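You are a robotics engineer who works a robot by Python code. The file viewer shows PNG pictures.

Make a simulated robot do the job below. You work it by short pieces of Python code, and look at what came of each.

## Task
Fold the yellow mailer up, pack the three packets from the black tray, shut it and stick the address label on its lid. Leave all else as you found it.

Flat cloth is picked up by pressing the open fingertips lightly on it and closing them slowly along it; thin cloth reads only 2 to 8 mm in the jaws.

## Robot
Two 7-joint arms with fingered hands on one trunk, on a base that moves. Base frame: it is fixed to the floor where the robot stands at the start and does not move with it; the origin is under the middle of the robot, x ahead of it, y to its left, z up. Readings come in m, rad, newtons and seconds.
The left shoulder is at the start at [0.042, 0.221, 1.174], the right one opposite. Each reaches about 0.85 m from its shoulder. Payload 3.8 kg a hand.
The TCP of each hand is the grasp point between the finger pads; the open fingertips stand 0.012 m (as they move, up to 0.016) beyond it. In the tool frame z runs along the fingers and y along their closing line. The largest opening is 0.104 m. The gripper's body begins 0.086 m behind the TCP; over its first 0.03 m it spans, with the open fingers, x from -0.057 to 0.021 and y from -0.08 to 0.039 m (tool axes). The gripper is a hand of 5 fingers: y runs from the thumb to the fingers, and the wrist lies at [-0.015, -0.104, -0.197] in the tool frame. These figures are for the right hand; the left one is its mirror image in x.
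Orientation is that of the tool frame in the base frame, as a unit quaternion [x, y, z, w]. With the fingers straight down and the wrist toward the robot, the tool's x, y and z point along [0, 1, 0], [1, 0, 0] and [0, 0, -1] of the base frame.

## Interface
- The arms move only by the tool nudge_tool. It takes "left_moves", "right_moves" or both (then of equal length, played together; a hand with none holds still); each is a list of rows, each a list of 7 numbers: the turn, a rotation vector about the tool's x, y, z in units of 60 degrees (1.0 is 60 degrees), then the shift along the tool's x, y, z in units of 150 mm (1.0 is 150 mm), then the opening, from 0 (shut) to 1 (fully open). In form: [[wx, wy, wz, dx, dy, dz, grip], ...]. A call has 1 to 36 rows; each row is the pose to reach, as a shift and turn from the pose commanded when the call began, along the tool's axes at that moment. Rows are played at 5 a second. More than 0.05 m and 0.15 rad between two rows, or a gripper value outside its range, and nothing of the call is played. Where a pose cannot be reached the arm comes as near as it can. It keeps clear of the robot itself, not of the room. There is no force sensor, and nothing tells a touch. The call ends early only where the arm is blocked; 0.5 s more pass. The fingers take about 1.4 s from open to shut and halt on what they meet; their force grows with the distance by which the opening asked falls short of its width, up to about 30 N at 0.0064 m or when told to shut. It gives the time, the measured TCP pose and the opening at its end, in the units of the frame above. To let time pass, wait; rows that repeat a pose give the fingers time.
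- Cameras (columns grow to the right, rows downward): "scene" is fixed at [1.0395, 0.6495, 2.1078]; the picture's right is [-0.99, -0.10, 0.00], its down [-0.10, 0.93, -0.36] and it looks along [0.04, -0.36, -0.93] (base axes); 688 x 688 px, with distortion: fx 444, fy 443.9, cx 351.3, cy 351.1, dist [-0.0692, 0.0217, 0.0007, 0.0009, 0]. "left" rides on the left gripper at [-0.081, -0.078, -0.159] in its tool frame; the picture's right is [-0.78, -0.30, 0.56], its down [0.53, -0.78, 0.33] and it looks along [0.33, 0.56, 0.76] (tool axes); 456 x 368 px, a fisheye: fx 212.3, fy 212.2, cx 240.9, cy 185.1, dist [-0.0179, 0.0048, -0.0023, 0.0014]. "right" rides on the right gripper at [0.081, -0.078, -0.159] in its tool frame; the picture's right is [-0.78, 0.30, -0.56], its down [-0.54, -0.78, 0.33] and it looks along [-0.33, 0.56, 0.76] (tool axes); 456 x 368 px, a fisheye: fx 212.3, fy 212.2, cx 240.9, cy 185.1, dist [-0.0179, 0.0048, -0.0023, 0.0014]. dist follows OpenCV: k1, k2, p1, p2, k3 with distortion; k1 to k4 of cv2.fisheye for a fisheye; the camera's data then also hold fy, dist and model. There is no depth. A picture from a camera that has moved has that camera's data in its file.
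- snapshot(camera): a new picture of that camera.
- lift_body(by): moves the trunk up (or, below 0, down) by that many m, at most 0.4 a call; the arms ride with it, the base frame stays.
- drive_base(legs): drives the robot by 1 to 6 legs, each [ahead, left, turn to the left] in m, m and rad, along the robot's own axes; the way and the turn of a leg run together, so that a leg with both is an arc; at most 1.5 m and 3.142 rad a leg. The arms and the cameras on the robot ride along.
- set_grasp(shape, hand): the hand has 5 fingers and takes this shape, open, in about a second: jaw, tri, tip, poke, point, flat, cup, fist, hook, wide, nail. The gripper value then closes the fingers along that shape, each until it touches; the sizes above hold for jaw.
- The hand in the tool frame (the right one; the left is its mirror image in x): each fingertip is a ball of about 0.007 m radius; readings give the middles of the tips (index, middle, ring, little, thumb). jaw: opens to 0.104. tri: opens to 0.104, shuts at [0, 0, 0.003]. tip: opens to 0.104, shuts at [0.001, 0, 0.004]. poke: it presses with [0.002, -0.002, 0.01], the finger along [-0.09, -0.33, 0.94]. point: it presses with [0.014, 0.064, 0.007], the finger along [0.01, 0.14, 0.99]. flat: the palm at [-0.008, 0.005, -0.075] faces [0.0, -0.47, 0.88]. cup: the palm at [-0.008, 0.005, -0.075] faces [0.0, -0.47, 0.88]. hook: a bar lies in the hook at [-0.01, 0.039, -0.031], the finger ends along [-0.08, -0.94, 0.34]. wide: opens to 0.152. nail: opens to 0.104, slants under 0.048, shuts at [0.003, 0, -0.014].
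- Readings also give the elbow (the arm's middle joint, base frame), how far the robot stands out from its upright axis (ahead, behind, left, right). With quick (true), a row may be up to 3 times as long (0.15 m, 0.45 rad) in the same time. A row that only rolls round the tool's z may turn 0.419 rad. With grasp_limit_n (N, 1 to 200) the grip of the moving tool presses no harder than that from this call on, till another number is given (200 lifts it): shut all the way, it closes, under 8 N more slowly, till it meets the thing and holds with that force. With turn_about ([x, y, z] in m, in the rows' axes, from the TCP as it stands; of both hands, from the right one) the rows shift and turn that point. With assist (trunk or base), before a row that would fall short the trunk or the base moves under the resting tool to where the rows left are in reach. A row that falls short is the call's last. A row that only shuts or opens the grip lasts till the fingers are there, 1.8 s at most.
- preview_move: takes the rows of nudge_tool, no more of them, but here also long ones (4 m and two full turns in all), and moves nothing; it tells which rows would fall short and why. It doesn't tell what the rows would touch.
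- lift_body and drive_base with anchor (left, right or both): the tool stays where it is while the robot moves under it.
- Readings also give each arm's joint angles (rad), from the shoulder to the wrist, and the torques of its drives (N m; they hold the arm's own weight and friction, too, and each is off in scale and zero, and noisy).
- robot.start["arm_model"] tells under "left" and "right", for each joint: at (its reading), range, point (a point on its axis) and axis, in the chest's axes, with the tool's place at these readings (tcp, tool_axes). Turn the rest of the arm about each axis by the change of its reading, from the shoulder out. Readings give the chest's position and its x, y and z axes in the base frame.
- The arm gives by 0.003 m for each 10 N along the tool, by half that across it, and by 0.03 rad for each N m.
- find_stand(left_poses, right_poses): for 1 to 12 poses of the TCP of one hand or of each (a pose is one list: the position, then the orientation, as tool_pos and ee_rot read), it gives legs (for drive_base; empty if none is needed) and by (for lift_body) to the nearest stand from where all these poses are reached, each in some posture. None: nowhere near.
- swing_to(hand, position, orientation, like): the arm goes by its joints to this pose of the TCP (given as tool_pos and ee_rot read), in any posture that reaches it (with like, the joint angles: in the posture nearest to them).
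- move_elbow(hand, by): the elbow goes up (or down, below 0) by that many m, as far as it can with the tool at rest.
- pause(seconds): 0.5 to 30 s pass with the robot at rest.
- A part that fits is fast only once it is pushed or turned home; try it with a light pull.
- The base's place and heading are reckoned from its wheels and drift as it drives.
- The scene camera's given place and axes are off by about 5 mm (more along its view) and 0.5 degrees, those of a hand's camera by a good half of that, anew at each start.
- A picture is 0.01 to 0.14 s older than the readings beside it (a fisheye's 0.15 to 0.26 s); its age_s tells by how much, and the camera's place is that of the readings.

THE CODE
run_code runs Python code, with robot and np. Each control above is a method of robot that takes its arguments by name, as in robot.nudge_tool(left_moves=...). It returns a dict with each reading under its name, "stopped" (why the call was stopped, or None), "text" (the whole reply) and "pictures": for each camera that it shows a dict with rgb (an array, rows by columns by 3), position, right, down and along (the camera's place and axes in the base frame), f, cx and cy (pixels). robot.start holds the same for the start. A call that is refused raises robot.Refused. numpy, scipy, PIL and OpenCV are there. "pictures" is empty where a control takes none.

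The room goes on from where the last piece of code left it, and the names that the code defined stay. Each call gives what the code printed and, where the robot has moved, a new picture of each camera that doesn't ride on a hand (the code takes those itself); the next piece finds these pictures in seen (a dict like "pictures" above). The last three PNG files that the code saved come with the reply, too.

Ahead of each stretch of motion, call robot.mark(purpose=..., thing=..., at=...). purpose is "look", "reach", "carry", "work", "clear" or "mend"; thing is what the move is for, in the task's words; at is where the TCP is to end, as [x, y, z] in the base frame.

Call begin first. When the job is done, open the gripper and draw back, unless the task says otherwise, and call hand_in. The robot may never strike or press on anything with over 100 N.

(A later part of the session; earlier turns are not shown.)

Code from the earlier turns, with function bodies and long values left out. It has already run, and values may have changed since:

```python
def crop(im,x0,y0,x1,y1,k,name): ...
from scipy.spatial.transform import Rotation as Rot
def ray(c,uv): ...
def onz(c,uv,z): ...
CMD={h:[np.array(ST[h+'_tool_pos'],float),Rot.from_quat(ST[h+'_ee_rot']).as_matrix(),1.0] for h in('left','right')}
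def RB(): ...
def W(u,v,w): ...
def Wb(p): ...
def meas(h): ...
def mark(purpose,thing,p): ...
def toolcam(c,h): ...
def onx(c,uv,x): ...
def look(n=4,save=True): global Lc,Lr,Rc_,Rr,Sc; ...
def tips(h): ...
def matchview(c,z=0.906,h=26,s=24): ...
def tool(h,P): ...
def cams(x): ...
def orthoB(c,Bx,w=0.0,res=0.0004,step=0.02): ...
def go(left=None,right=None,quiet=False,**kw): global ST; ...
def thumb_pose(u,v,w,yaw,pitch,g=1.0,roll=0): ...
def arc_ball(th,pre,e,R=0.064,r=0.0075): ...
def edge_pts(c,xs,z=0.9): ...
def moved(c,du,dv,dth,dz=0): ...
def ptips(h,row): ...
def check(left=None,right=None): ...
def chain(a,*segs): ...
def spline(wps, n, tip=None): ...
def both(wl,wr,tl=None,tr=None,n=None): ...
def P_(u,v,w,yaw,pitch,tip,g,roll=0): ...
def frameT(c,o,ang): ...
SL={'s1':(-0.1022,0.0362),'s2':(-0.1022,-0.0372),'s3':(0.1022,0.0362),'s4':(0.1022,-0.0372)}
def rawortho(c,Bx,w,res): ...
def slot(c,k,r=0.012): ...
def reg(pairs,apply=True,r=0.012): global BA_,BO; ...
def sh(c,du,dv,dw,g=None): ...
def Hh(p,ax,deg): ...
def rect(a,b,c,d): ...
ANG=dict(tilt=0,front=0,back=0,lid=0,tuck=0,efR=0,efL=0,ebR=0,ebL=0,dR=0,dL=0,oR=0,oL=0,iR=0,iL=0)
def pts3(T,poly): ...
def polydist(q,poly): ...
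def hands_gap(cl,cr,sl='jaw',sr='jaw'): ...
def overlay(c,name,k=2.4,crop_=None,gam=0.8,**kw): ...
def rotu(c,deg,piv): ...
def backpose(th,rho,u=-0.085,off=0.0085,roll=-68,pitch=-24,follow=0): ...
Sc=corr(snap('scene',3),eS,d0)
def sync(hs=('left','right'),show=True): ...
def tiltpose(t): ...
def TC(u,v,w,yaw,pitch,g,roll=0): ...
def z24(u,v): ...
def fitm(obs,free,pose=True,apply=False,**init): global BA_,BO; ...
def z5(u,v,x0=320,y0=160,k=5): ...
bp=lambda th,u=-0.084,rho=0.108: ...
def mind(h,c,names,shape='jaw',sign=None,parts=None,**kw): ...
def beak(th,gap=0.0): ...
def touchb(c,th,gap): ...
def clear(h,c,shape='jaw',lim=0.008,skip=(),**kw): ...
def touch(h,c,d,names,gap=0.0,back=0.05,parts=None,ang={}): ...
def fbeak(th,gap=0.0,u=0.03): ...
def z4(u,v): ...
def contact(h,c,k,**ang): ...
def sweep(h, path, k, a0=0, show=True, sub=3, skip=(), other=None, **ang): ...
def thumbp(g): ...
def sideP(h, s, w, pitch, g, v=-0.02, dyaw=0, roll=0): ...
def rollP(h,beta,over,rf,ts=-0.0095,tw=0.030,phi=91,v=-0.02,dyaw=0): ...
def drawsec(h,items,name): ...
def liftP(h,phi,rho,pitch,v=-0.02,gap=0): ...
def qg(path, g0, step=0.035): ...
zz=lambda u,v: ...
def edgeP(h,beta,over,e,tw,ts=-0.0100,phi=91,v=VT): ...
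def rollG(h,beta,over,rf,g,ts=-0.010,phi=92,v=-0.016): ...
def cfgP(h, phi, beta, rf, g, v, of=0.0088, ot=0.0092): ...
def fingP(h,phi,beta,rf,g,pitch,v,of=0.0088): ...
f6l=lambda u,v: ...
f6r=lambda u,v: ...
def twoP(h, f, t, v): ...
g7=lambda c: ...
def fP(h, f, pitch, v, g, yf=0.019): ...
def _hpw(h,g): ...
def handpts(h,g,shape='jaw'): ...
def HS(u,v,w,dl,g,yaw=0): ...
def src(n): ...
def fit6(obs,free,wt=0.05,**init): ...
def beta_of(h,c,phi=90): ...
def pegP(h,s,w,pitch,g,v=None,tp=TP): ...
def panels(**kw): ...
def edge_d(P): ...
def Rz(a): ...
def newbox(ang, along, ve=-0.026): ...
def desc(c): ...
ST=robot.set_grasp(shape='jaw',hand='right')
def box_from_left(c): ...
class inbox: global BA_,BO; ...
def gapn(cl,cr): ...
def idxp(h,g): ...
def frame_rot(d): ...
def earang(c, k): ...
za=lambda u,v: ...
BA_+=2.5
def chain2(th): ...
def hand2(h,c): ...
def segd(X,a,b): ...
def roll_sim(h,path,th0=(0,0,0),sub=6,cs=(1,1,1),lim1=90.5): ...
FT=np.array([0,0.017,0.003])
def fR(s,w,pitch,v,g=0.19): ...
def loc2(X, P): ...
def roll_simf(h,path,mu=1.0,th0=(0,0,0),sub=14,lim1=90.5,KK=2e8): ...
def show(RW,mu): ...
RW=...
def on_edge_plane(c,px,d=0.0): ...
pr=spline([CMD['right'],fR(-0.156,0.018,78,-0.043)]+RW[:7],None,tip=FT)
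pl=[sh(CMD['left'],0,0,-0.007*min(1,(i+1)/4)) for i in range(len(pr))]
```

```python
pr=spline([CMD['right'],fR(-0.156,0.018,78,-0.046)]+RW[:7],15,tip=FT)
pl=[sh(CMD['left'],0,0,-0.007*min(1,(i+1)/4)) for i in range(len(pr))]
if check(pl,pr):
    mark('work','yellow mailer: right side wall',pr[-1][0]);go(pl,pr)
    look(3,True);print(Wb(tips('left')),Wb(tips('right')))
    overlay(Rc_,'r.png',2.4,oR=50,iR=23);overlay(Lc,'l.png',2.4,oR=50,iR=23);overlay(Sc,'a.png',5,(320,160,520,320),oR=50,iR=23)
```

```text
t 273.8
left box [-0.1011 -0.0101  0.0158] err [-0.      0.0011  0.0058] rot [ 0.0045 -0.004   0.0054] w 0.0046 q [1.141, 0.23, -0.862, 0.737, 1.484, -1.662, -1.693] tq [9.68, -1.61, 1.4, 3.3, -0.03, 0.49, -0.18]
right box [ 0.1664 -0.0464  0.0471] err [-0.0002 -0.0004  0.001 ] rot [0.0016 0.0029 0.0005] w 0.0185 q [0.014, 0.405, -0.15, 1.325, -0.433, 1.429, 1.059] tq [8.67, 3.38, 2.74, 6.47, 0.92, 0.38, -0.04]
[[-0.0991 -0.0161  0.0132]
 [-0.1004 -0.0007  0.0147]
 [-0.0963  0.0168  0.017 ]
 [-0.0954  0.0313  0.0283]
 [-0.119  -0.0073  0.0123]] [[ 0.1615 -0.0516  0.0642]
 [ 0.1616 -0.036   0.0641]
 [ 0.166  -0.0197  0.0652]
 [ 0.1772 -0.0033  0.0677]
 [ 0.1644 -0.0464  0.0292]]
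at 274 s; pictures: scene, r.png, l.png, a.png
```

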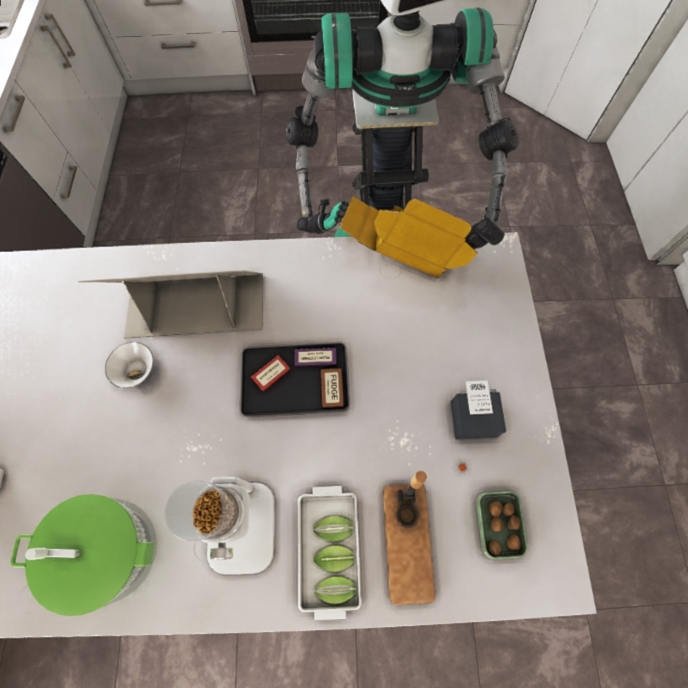

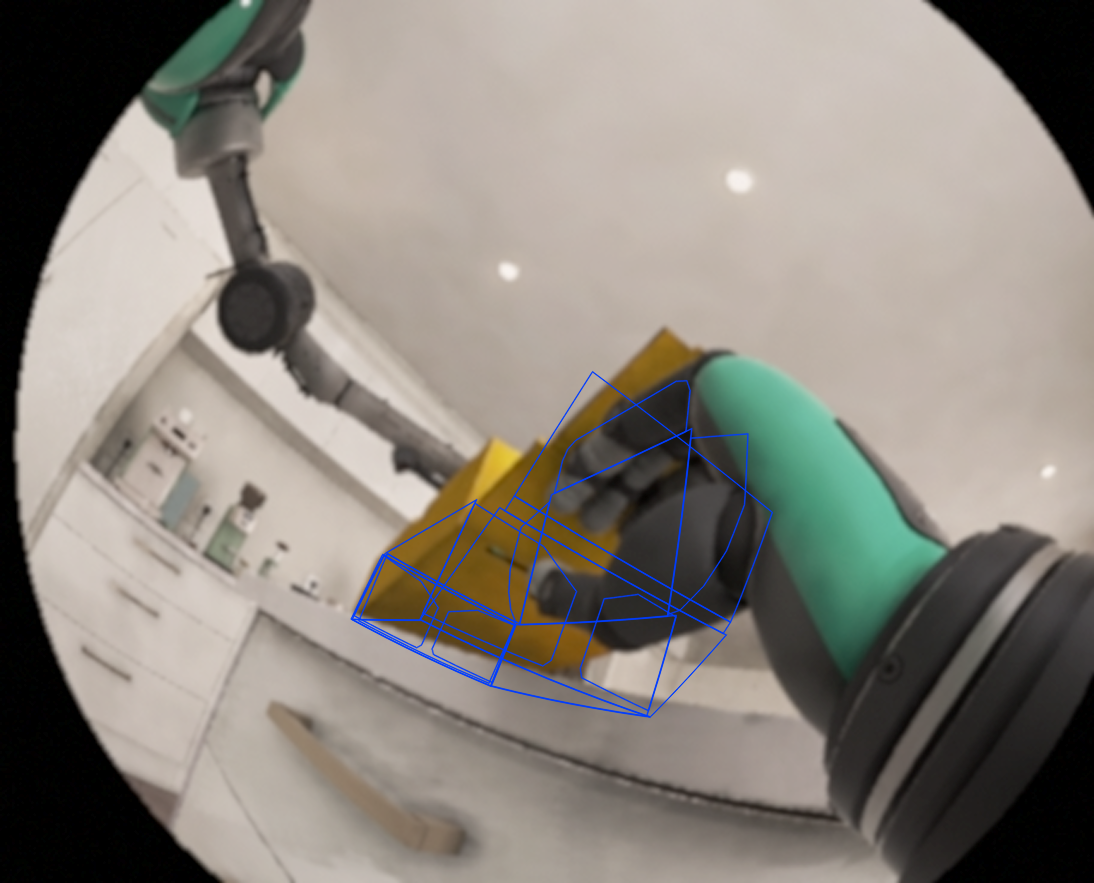

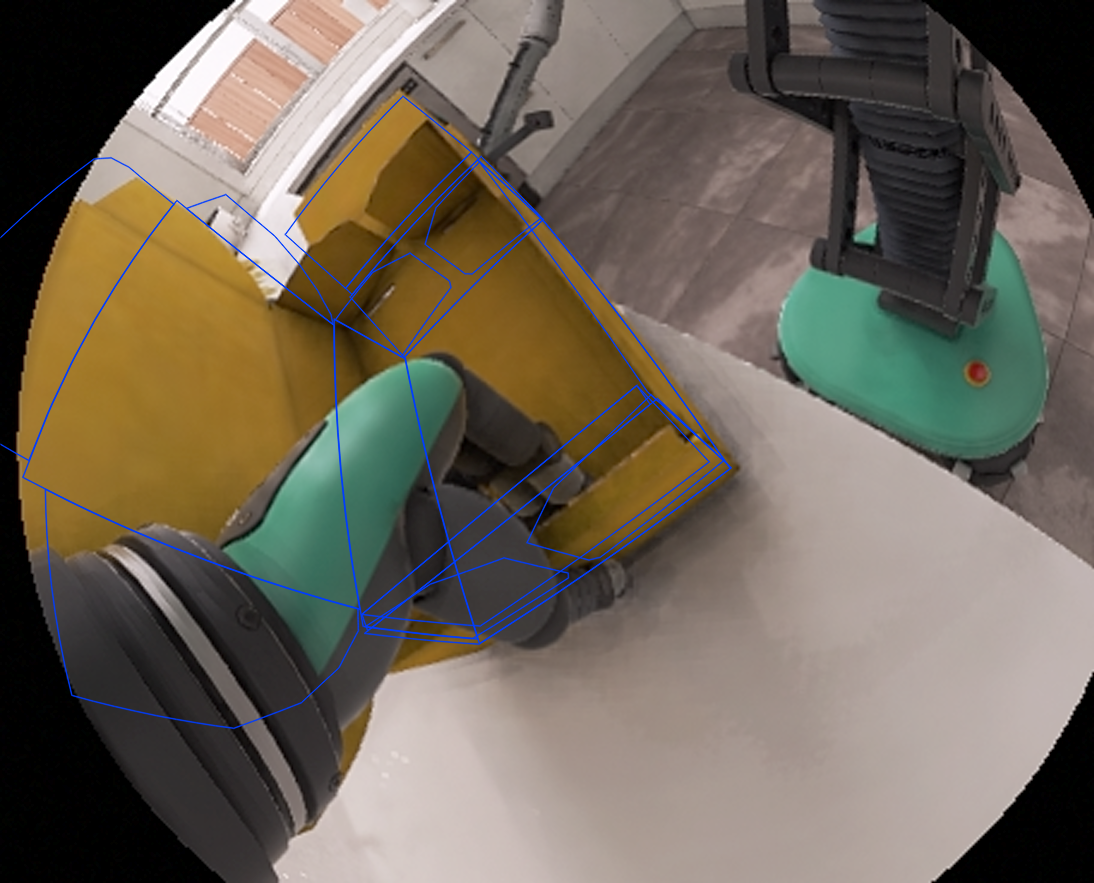

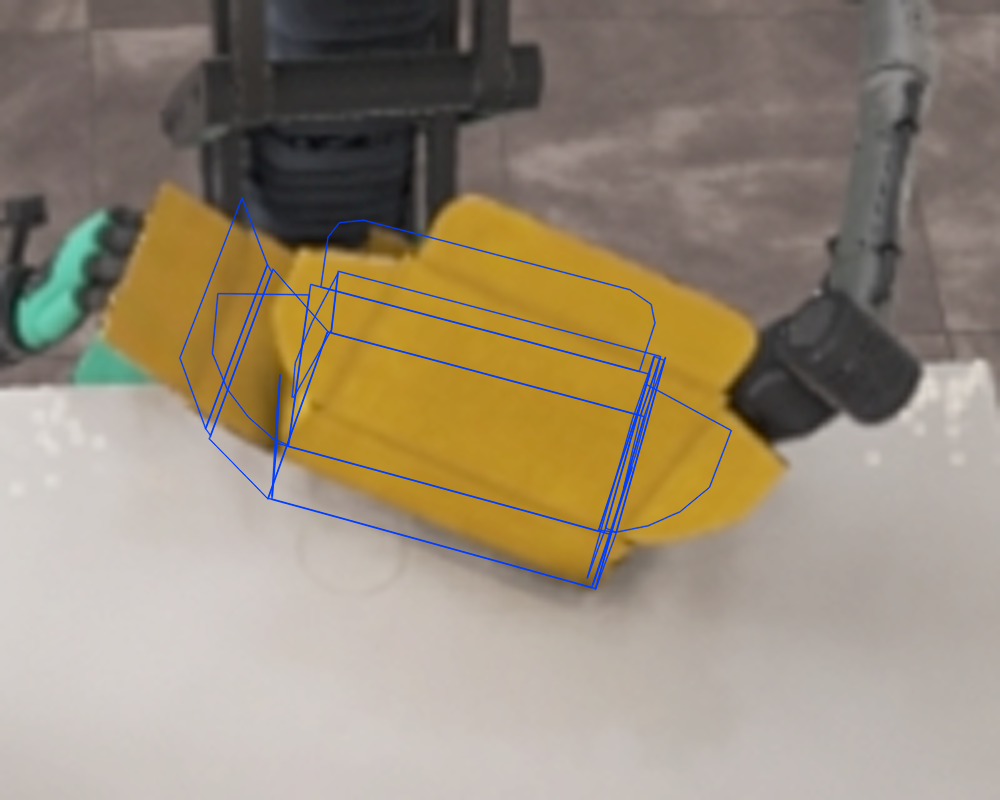

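```python
crop(g7(Lc),80,10,330,290,3.6,'l.png');crop(g7(Rc_),130,120,330,320,5,'r.png');crop(g7(Sc),320,160,520,320,5,'a.png')
```

```text
at 274 s; pictures: l.png, r.png, a.png
```

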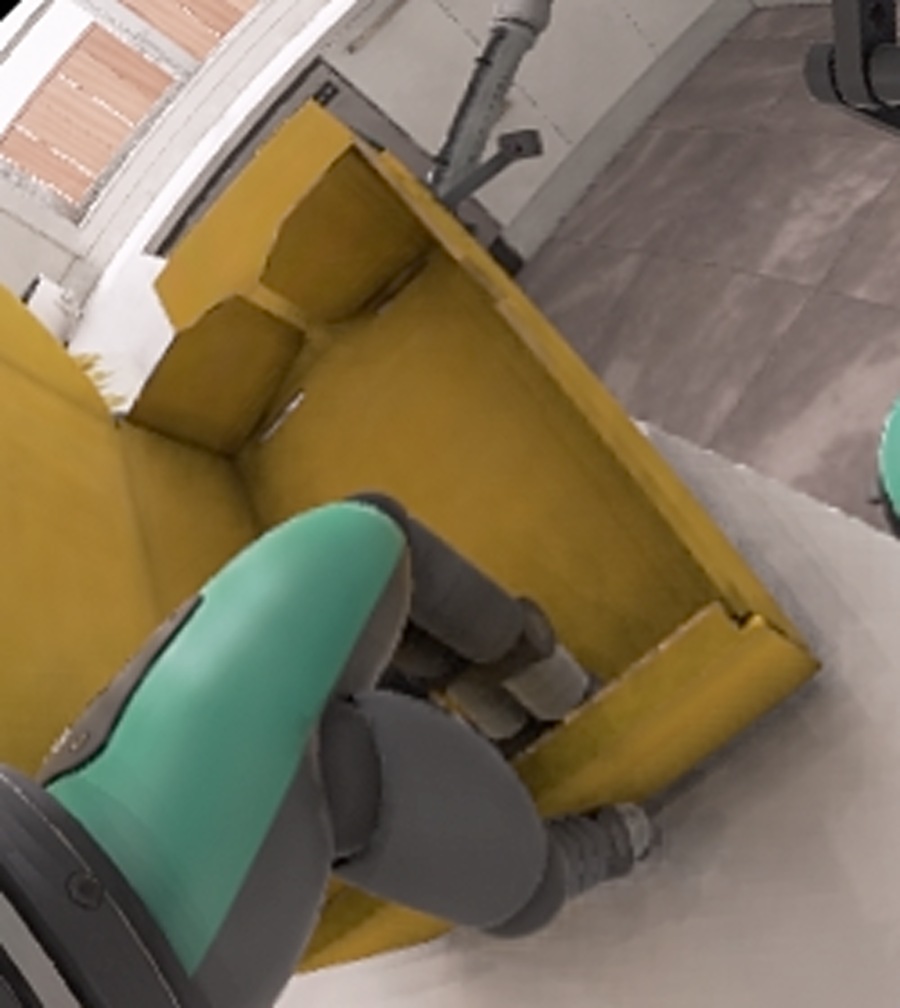

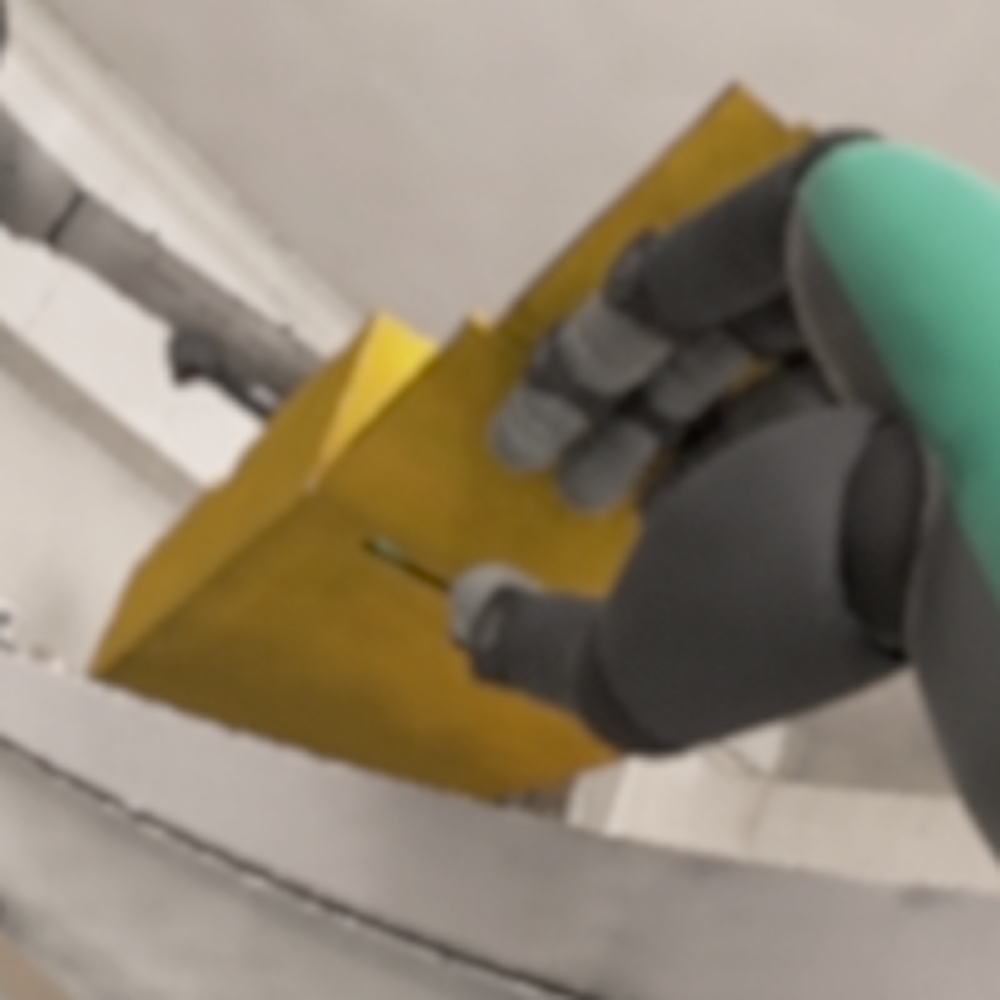

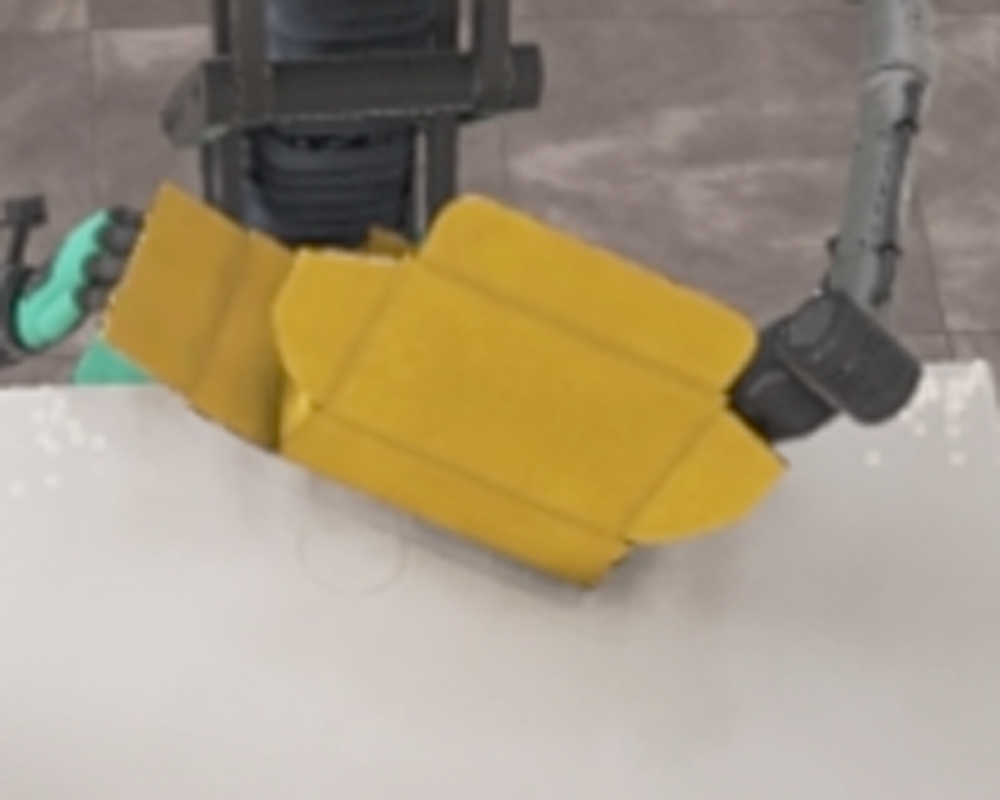

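```python
def zc(x0,y0,k): return lambda u,v: np.array([x0+(u+.5)/k-.5,y0+(v+.5)/k-.5])
a_=zc(80,10,3.6);b_=zc(130,120,5)
obs=[(Lc,'base',(-.109,-.0695),a_(820,665)),(Lc,'oL',(-.171,-.0695),a_(757,617)),(Lc,'base',SL['s3'],a_(282,416)),(Lc,'front',(.1055,-.133),a_(355,138)),(Lc,'iR',(.241,-.064),a_(313,99)),(Lc,'iR',(.241,.063),a_(153,286)),(Lc,'back',(.1055,.131),a_(130,412)),(Lc,'base',(.1055,.068),a_(232,458)),
(Rc_,'base',(-.109,-.0695),b_(90,672)),(Rc_,'base',(.108,-.0695),b_(308,490)),(Rc_,'front',(.1055,-.133),b_(381,310)),(Rc_,'oR',(.171,-.0695),b_(473,316)),(Rc_,'iR',(.241,-.064),b_(738,82)),
(Sc,'iR',(.241,-.064),z5(165,182)),(Sc,'iR',(.241,.063),z5(104,338)),(Sc,'lid',(.098,.265),z5(415,258)),(Sc,'lid',(-.098,.265),z5(722,402)),(Sc,'base',(-.109,.0685),z5(590,588)),(Lc,'ebR',(.169,.1135),a_(240,293)),(Lc,'efR',(.169,-.1145),a_(260,282))]
x=fit6(obs,['front','back','lid','oR','iR','efR','ebR'],wt=0.01,oR=15,iR=10)
Rt=RB()@Rot.from_rotvec(np.radians(x[3:6])).as_matrix();ot=W(*(x[:3]/1000))
nm,P,r=handpts('left',0.03);p,R=meas('left');Q=(p+P@R.T-ot)@Rt
m=nm=='thumb';print(np.round(np.c_[Q[m],r[m],-0.109-Q[m,0]-r[m]][::2],4))
```

```text
du,dv,dw mm [-4.6 -1.1 25.7] rot u,v,w [  0.5 -13.3   0.6] {'front': 90.3, 'back': 92.3, 'lid': 2.2, 'oR': 14.1, 'iR': -0.7, 'efR': 83.8, 'ebR': 72.2} res [0.4 0.2 0.2 1.3 0.5 0.4 2.3 2.1 4.  0.7 0.5 0.5 1.5 0.3 0.7 1.5 2.3 2.3 0.6 0.5]
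[[-0.1001 -0.01    0.1105  0.017  -0.0259]
 [-0.1008 -0.0095  0.1004  0.0159 -0.0241]
 [-0.1014 -0.009   0.0904  0.0148 -0.0223]
 [-0.1021 -0.0086  0.0803  0.0137 -0.0206]
 [-0.1027 -0.0081  0.0702  0.0126 -0.0188]
 [-0.1031 -0.0079  0.0652  0.012  -0.0179]
 [-0.1041 -0.0074  0.0543  0.011  -0.0159]
 [-0.1051 -0.0069  0.0434  0.01   -0.0139]
 [-0.1061 -0.0064  0.0324  0.009  -0.0119]
 [-0.106  -0.0066  0.0272  0.0086 -0.0116]
 [-0.1058 -0.0069  0.0169  0.0079 -0.0111]]
at 274 s; pictures: none, as the robot has not moved
```

```python
def turn_about(c,P,axis,deg):
    R=Rot.from_rotvec(RB()@np.array(axis,float)*np.radians(deg)).as_matrix();return [P+R@(c[0]-P),R@c[1],c[2]]
PV=W(-0.109,-0.008,0.008)
cL0=list(CMD['left'])
pl=[turn_about(cL0,PV,(0,1,0),15*t) for t in (0.12,0.32,0.55,0.78,0.93,1)]
print(desc(pl[-1]),clear('left',pl[-1],lim=0.006,skip=('oL','iL','sL','efL','ebL','base','table')))
if check(pl):
    mark('mend','yellow mailer: hold it flat',pl[-1][0]);go(pl,grasp_limit_n=28)
    look(3,True);print(Wb(tips('left')),Wb(tips('right')))
    overlay(Rc_,'r.png',2.4,oR=50,iR=23);overlay(Lc,'l.png',2.4,oR=50,iR=23);overlay(Sc,'a.png',5,(320,160,520,320),oR=50,iR=23)
```

```text
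(array([-0.1008, -0.0112,  0.0079]), 'yaw -6 pitch -15 g 0.00') ['cuff-dL(in) 0']
t 275.5
left box [-0.0986 -0.0086  0.0131] err [0.0022 0.0026 0.0052] rot [ 0.0024 -0.0116  0.0068] w 0.0028 q [1.143, 0.244, -0.97, 0.92, 1.321, -1.632, -1.511] tq [9.34, 1.12, 1.85, 2.28, -0.42, -0.14, -0.16]
right box [ 0.1663 -0.046   0.0461] err [-0.0003  0.     -0.    ] rot [0.0016 0.0029 0.0005] w 0.0195 q [0.014, 0.405, -0.15, 1.326, -0.433, 1.428, 1.059] tq [8.14, 3.64, 3.0, 6.34, 0.91, 0.36, -0.06]
[[-0.0984 -0.0158  0.0103]
 [-0.0969  0.0034  0.012 ]
 [-0.0955  0.0186  0.0143]
 [-0.0902  0.0329  0.0237]
 [-0.1159 -0.0068  0.0145]] [[ 0.1614 -0.0512  0.0632]
 [ 0.1621 -0.0348  0.0638]
 [ 0.1659 -0.0193  0.0642]
 [ 0.1771 -0.0029  0.0667]
 [ 0.1644 -0.046   0.0282]]
at 276 s; pictures: scene, r.png, l.png, a.png
```

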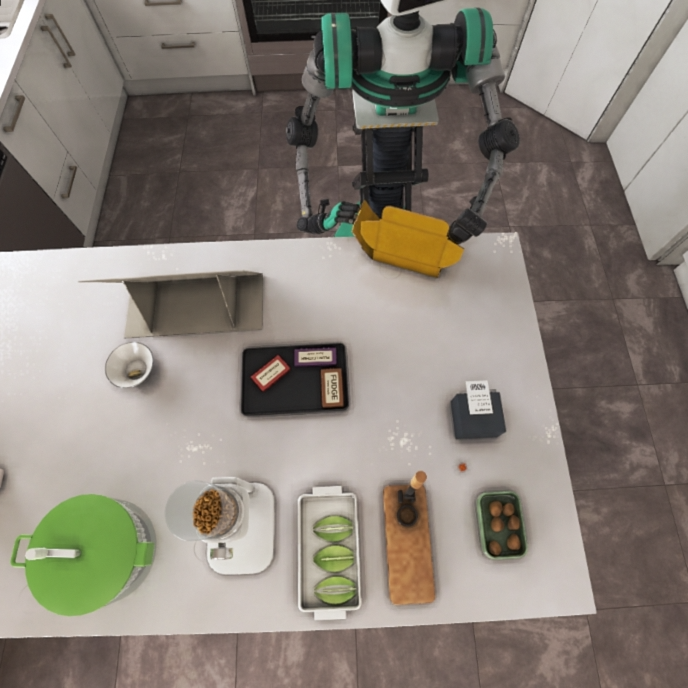

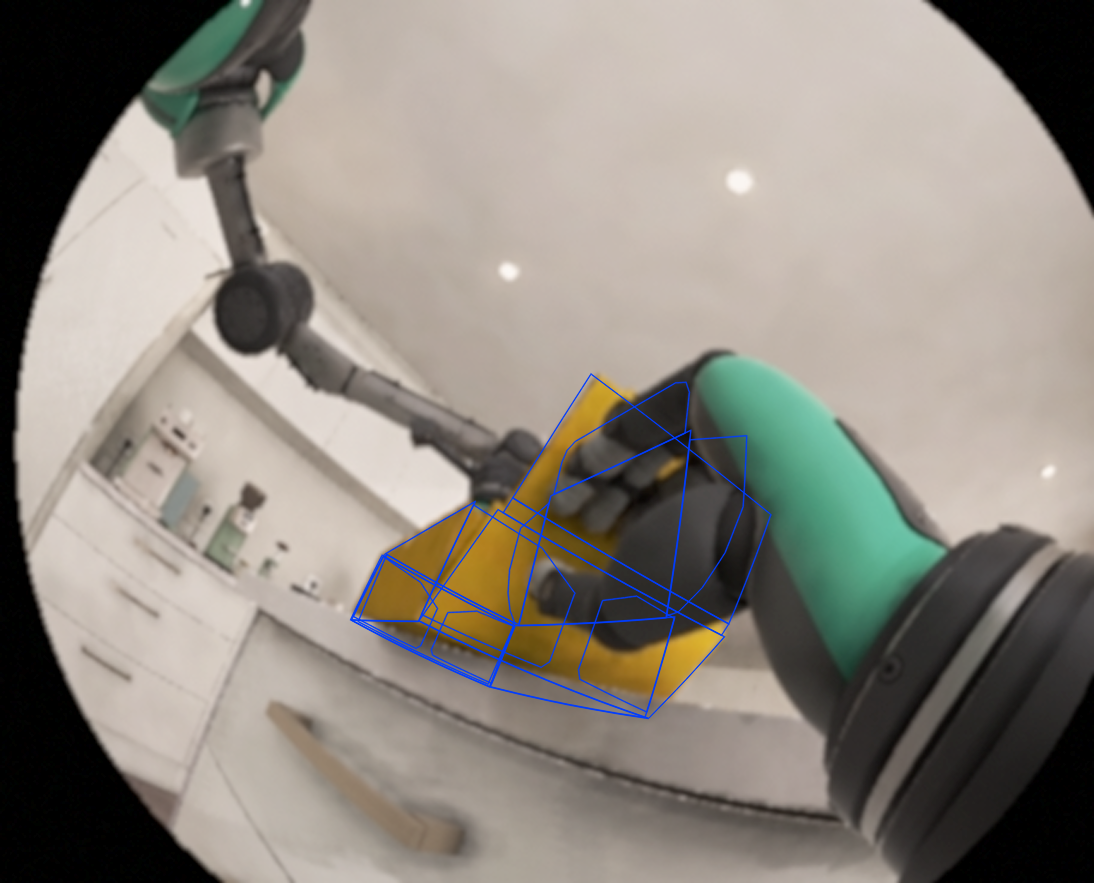

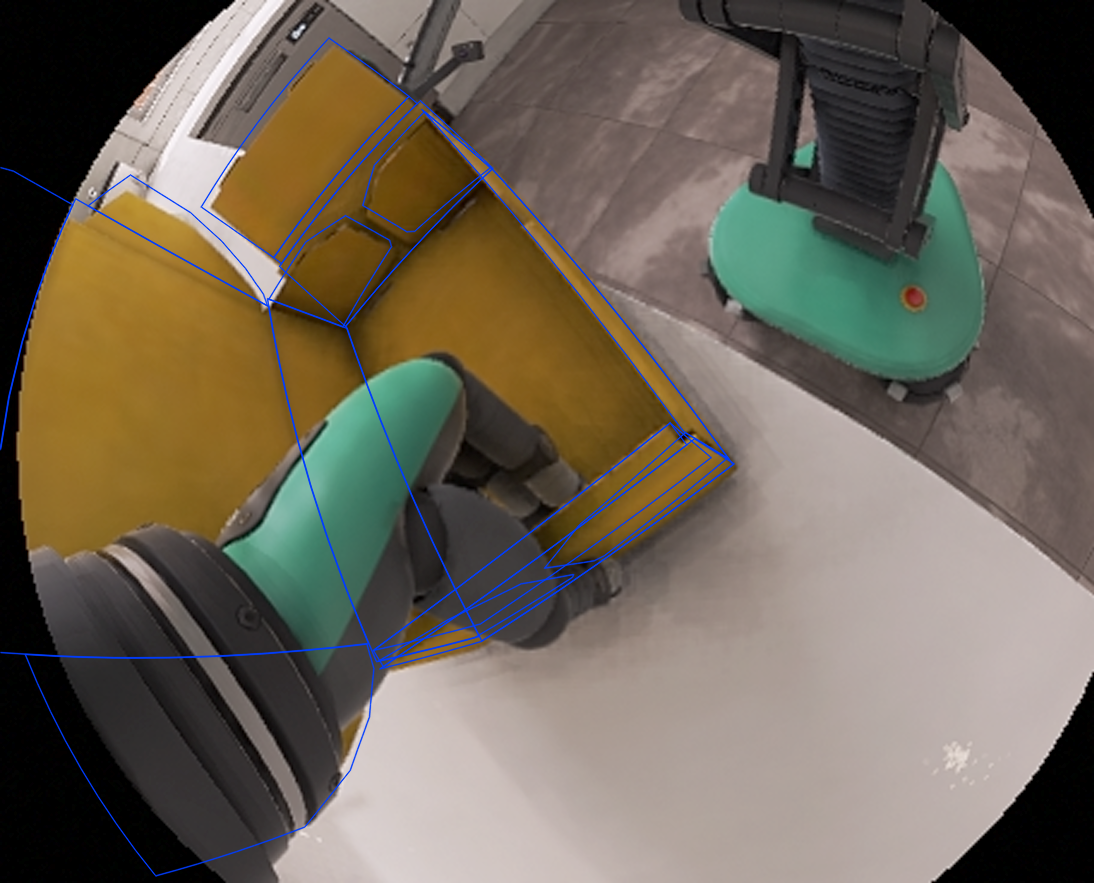

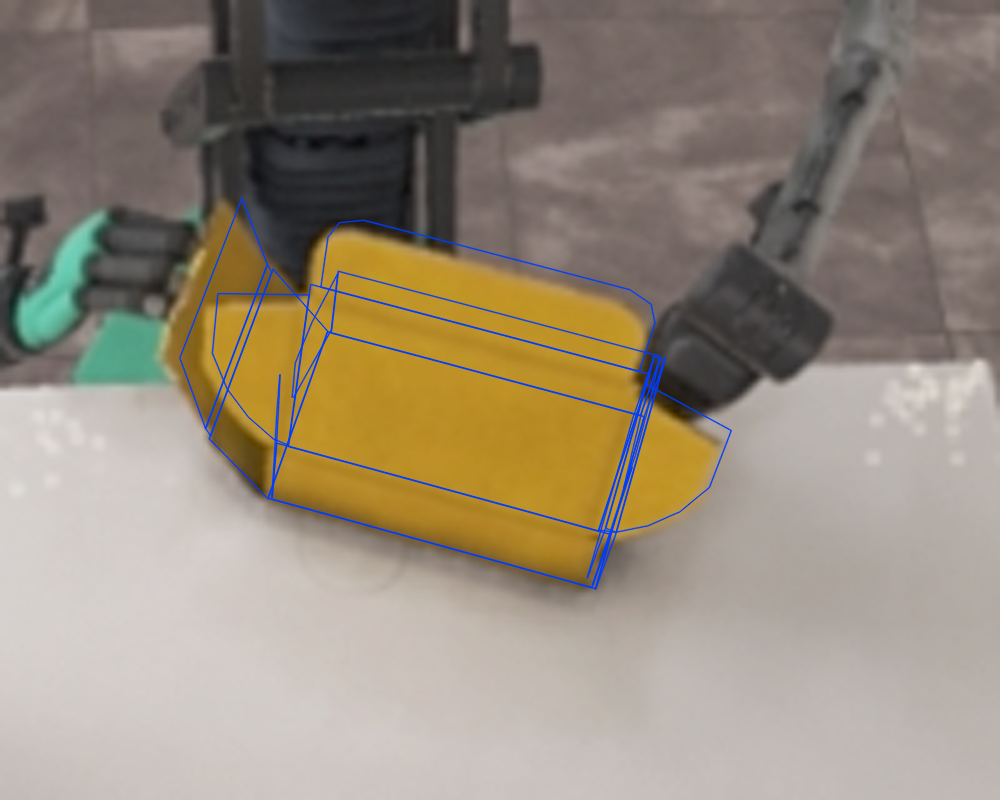

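```python
obs=[(Lc,'base',(-.109,-.0695),z24(736,466)),(Lc,'iR',(.241,-.064),z24(333,44)),(Lc,'iR',(.241,.063),z24(210,207)),(Lc,'back',(.098,.131),z24(265,309)),(Lc,'base',(.1055,.068),z24(348,328)),(Lc,'dR',(.151,.24),z24(128,191)),(Lc,'lid',(.098,.265),z24(72,222)),(Lc,'front',(.1055,-.133),z24(428,112)),
(Rc_,'base',(-.109,-.0695),z24(354,619)),(Rc_,'iR',(.241,-.064),z24(597,373)),(Rc_,'oR',(.171,-.0695),z24(499,505)),(Rc_,'oR',(.171,.0685),z24(724,634)),(Rc_,'base',(.108,-.0695),z24(422,622)),
(Sc,'iR',(.241,-.064),z5(226,203)),(Sc,'iR',(.241,.063),z5(160,360)),(Sc,'lid',(.098,.265),z5(305,293)),(Sc,'lid',(-.098,.265),z5(636,385)),(Sc,'dR',(.151,.24),z5(205,305)),(Sc,'base',(-.109,.0685),z5(594,588))]
x=fit6(obs,['front','back','lid','oR','iR','dR'],wt=0.03,oR=50,iR=20)
def pan_gap(k1,k2s,**ang):
    PN=panels(**ang);T,poly=PN[k1];Q=pts3(T,poly);Q=np.concatenate([np.linspace(a,b,30) for a,b in zip(Q,np.roll(Q,-1,0))]);o=[]
    for k in k2s:
        T2,p2=PN[k];q=(Q-T2[:3,3])@T2[:3,:3];d=polydist(q,p2);j=d.argmin();o.append('%s %.1f(%s)'%(k,d[j]*1000-2.2,'in' if q[j,2]>0 else 'out'))
    return o
for ph,b in ((50,20),(57,25),(63,32),(68,36),(74,40),(79,45),(84,50),(88,60),(90,75),(90,90),(90,110)):
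    print(ph,b,pan_gap('iR',['dR','lid','back','front'],oR=ph,iR=b,back=x[7],lid=x[8],dR=x[11],front=x[6]))
```

```text
du,dv,dw mm [ 0.2  0.7 -0.4] rot u,v,w [-0.2  0.7 -0.1] {'front': 88.5, 'back': 86.6, 'lid': 8.2, 'oR': 54.4, 'iR': 6.7, 'dR': 0.1} res [1.5 1.8 1.9 1.3 0.4 1.1 1.9 2.  1.1 2.4 2.1 1.6 1.8 0.7 0.5 1.9 1.  0.8 0.5]
50 20 ['dR 22.8(in)', 'lid 52.8(in)', 'back 44.6(in)', 'front 44.4(in)']
57 25 ['dR 2.6(in)', 'lid 45.0(in)', 'back 37.5(in)', 'front 37.2(in)']
63 32 ['dR 1.3(in)', 'lid 32.4(in)', 'back 30.7(in)', 'front 30.3(in)']
68 36 ['dR 1.2(in)', 'lid 17.0(in)', 'back 24.9(in)', 'front 24.2(in)']
74 40 ['dR 1.4(in)', 'lid 1.6(in)', 'back 18.3(in)', 'front 17.3(in)']
79 45 ['dR 2.3(in)', 'lid 1.7(in)', 'back 13.1(in)', 'front 11.9(in)']
84 50 ['dR 2.8(in)', 'lid 2.3(in)', 'back 8.8(in)', 'front 7.2(in)']
88 60 ['dR 3.0(in)', 'lid 3.1(in)', 'back 6.4(in)', 'front 4.3(in)']
90 75 ['dR 3.1(in)', 'lid 3.2(in)', 'back 5.9(in)', 'front 3.7(in)']
90 90 ['dR 3.1(in)', 'lid 3.4(in)', 'back 5.5(in)', 'front 3.2(in)']
90 110 ['dR 3.2(in)', 'lid 3.5(in)', 'back 4.1(in)', 'front 1.9(in)']
at 276 s; pictures: none, as the robot has not moved
```

```python
ANG.update(front=88.5,back=87,lid=8)
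pr=spline([CMD['right'],fR(-0.038,0.076,84,-0.042),fR(-0.016,0.084,77,-0.036)],5,tip=FT)
if check(None,pr):
    mark('work','yellow mailer: right side wall',pr[-1][0]);go(None,pr)
    look(3,True);print(Wb(tips('right')))
    overlay(Rc_,'r.png',2.4,oR=80,iR=25);overlay(Lc,'l.png',2.4,oR=80,iR=25);overlay(Sc,'a.png',5,(320,160,520,320),oR=80,iR=25)
```

```text
t 277.0
left box [-0.1001 -0.0116  0.0147] err [ 0.0007 -0.0004  0.0068] rot [-0.0009 -0.009   0.0044] w 0.0034 q [1.143, 0.246, -0.972, 0.918, 1.321, -1.637, -1.513] tq [10.72, -0.51, 2.14, 2.15, -0.34, 0.67, -0.24]
right box [ 0.1292 -0.0376  0.0686] err [-0.0016 -0.0016  0.0005] rot [ 0.0022  0.0043 -0.0015] w 0.0205 q [0.023, 0.49, -0.201, 1.532, -0.538, 1.152, 1.173] tq [8.71, 3.1, 3.49, 6.2, 0.94, 0.46, -0.06]
[[ 0.1228 -0.0432  0.0837]
 [ 0.1216 -0.0271  0.0842]
 [ 0.1254 -0.0109  0.0864]
 [ 0.136   0.0055  0.0909]
 [ 0.1307 -0.0376  0.0507]]
at 277 s; pictures: scene, r.png, l.png, a.png
```

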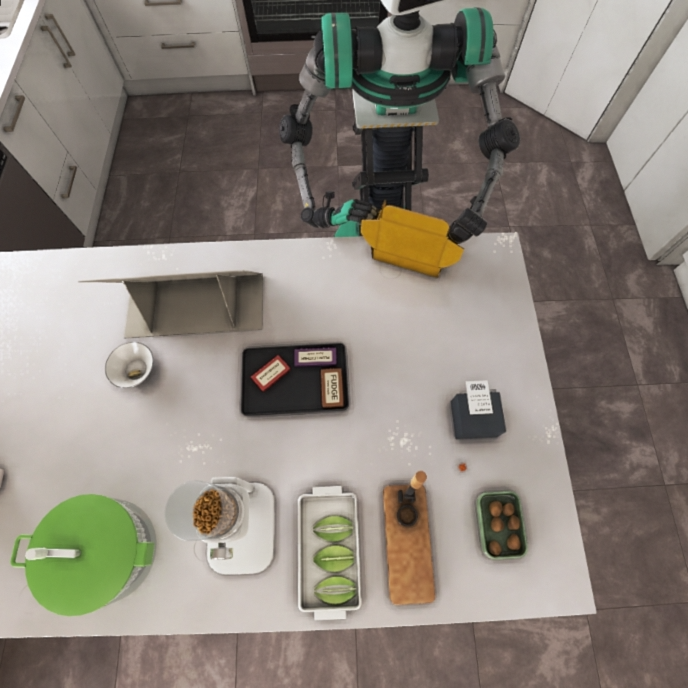

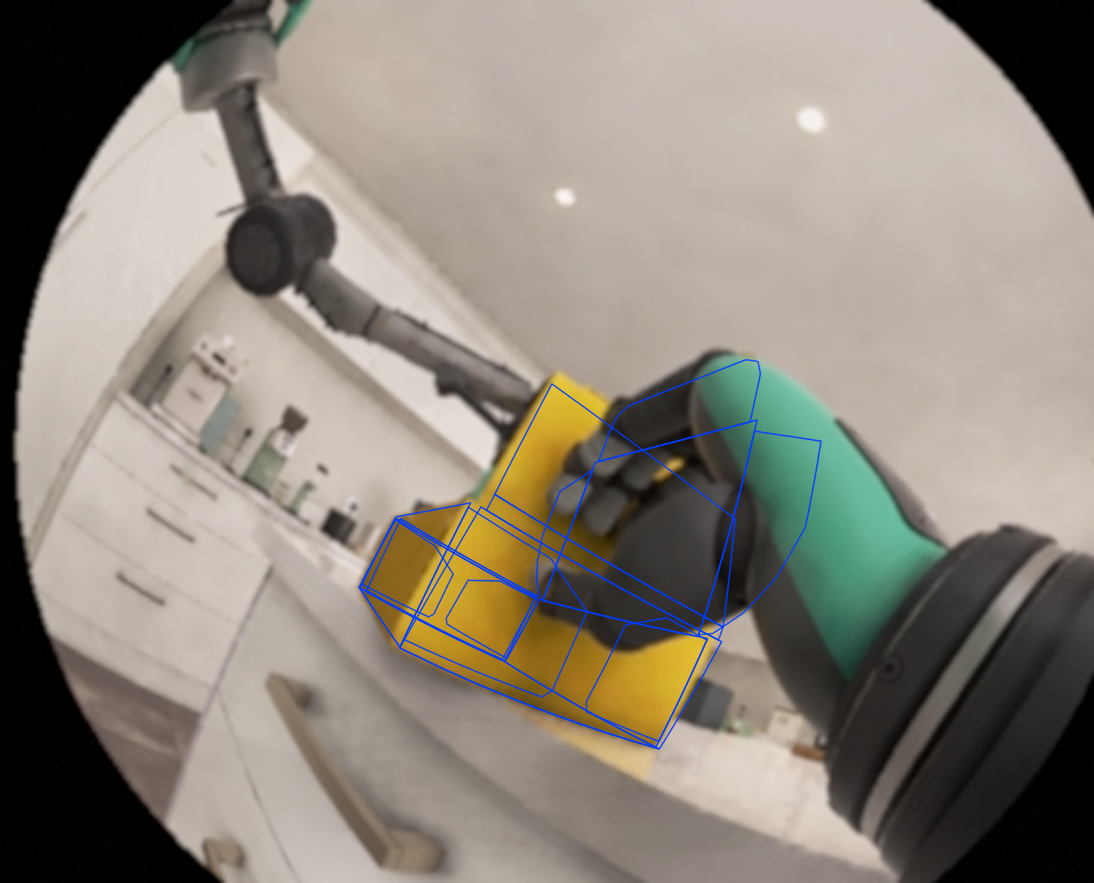

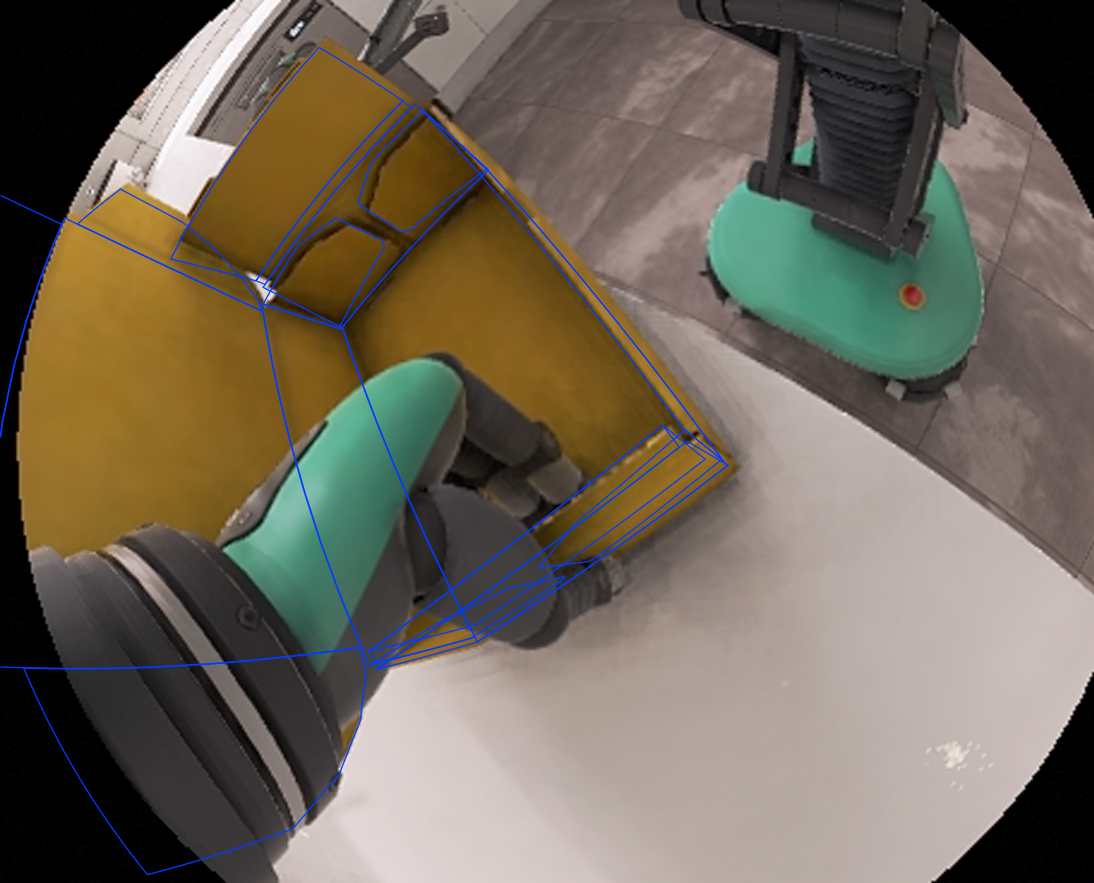

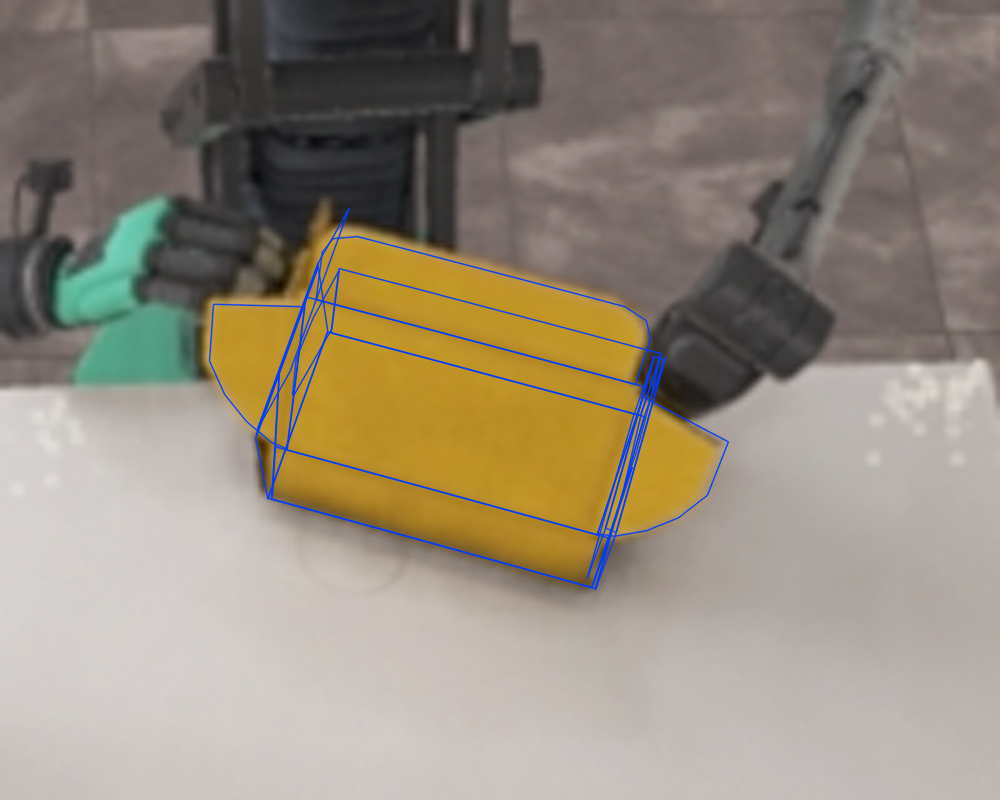

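```python
obs=[(Lc,'base',(-.109,-.0695),z24(738,467)),(Lc,'iR',(.241,-.064),z24(325,38)),(Lc,'iR',(.241,.063),z24(182,238)),(Lc,'back',(.098,.131),z24(265,306)),(Lc,'base',(.1055,.068),z24(346,325)),(Lc,'dR',(.151,.24),z24(127,184)),(Lc,'lid',(.098,.265),z24(70,216)),(Lc,'front',(.1055,-.133),z24(433,106)),
(Rc_,'base',(-.109,-.0695),z24(361,586)),(Rc_,'iR',(.241,-.064),z24(558,371)),(Rc_,'oR',(.171,.0685),z24(715,638)),(Rc_,'base',(.109,-.0695),z24(394,643)),(Rc_,'base',(.109,.0685),z24(652,745)),
(Sc,'iR',(.241,-.064),z5(327,198)),(Sc,'lid',(-.098,.265),z5(636,382)),(Sc,'dR',(.151,.24),z5(209,298)),(Sc,'base',(-.109,.0685),z5(594,588))]
x=fit6(obs,['front','back','lid','oR','iR'],wt=0.03,oR=82,iR=15)
```

```text
du,dv,dw mm [-1.3 -2.6  0. ] rot u,v,w [ 0.3  1.  -0.5] {'front': 87.2, 'back': 86.5, 'lid': 7.4, 'oR': 79.7, 'iR': 14.3} res [1.4 1.5 3.  1.  1.  0.8 1.5 1.3 1.7 0.8 1.6 3.1 2.  0.6 1.2 0.8 1.1]
at 277 s; pictures: none, as the robot has not moved
```

```python
BO=W(-0.001,-0.0026,0);BA_-=0.5
wp=[fR(-0.002,0.086,67,-0.030),fR(0.0115,0.082,54,-0.028),fR(0.0185,0.074,38,-0.028),fR(0.023,0.060,22,-0.028),fR(0.025,0.045,9,-0.028),fR(0.0255,0.033,0,-0.028)]
pr=spline([CMD['right']]+wp,15,tip=FT)
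for c in pr: print(desc(c),clear('right',c,lim=0.008,skip=('oR','sR','iR','efR','ebR')),hands_gap(CMD['left'],c))
if check(None,pr):
    mark('work','yellow mailer: right inner wall',pr[-1][0]);go(None,pr)
    look(3,True);print(Wb(tips('right')),ST['right_fingertips'])
```

```text
(array([ 0.1277, -0.0315,  0.0695]), 'yaw -180 pitch 74 g 0.19') [] middle-middle 144
(array([ 0.1209, -0.0303,  0.0713]), 'yaw -180 pitch 68 g 0.19') [] middle-middle 136
(array([ 0.1154, -0.0292,  0.0716]), 'yaw -180 pitch 63 g 0.19') [] middle-middle 129
(array([ 0.1108, -0.0283,  0.0707]), 'yaw -180 pitch 57 g 0.19') [] middle-middle 123
(array([ 0.1081, -0.028 ,  0.0696]), 'yaw -180 pitch 52 g 0.19') [] middle-middle 119
(array([ 0.1065, -0.028 ,  0.0685]), 'yaw 180 pitch 46 g 0.19') [] middle-middle 117
(array([ 0.1053, -0.028 ,  0.0669]), 'yaw -180 pitch 41 g 0.19') [] middle-middle 114
(array([ 0.1042, -0.028 ,  0.0648]), 'yaw -180 pitch 35 g 0.19') [] middle-middle 110
(array([ 0.1031, -0.028 ,  0.0617]), 'yaw -180 pitch 30 g 0.19') [] middle-middle 107
(array([ 0.1022, -0.028 ,  0.058 ]), 'yaw -180 pitch 24 g 0.19') [] middle-middle 104
(array([ 0.1014, -0.028 ,  0.054 ]), 'yaw -180 pitch 19 g 0.19') [] middle-middle 99
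(array([ 0.1007, -0.028 ,  0.0492]), 'yaw -180 pitch 13 g 0.19') [] middle-middle 93
(array([ 0.1001, -0.028 ,  0.0441]), 'yaw -180 pitch 8 g 0.19') [] middle-middle 88
(array([ 0.0997, -0.028 ,  0.0384]), 'yaw -180 pitch 2 g 0.19') [] middle-middle 85
(array([ 0.0995, -0.028 ,  0.036 ]), 'yaw -180 pitch -0 g 0.19') [] middle-middle 83
t 280.5
left box [-0.0988 -0.0072  0.0136] err [0.0009 0.0022 0.0057] rot [ 0.0011 -0.0133  0.0058] w 0.0029 q [1.141, 0.244, -0.97, 0.916, 1.319, -1.63, -1.515] tq [10.02, 0.04, 1.95, 1.86, -0.39, 0.18, -0.26]
right box [ 0.0986 -0.0274  0.0381] err [-0.0009  0.0006  0.0021] rot [ 0.0034  0.0075 -0.0071] w 0.0204 q [0.895, 0.848, -1.042, 1.876, -1.826, 1.028, 2.812] tq [11.97, 3.23, 5.47, 2.43, -0.24, 0.21, -0.03]
[[ 0.081  -0.0333  0.0342]
 [ 0.0818 -0.0168  0.0343]
 [ 0.0807 -0.0006  0.0385]
 [ 0.0788  0.0158  0.0499]
 [ 0.1164 -0.0276  0.0355]] [[0.006, 0.0175, 0.004], [-0.0105, 0.0169, 0.004], [-0.0267, 0.0181, -0.0002], [-0.0431, 0.0202, -0.0115], [0.0001, -0.0178, 0.0025]]
at 281 s; pictures: scene, l.png, r.png, a.png
```

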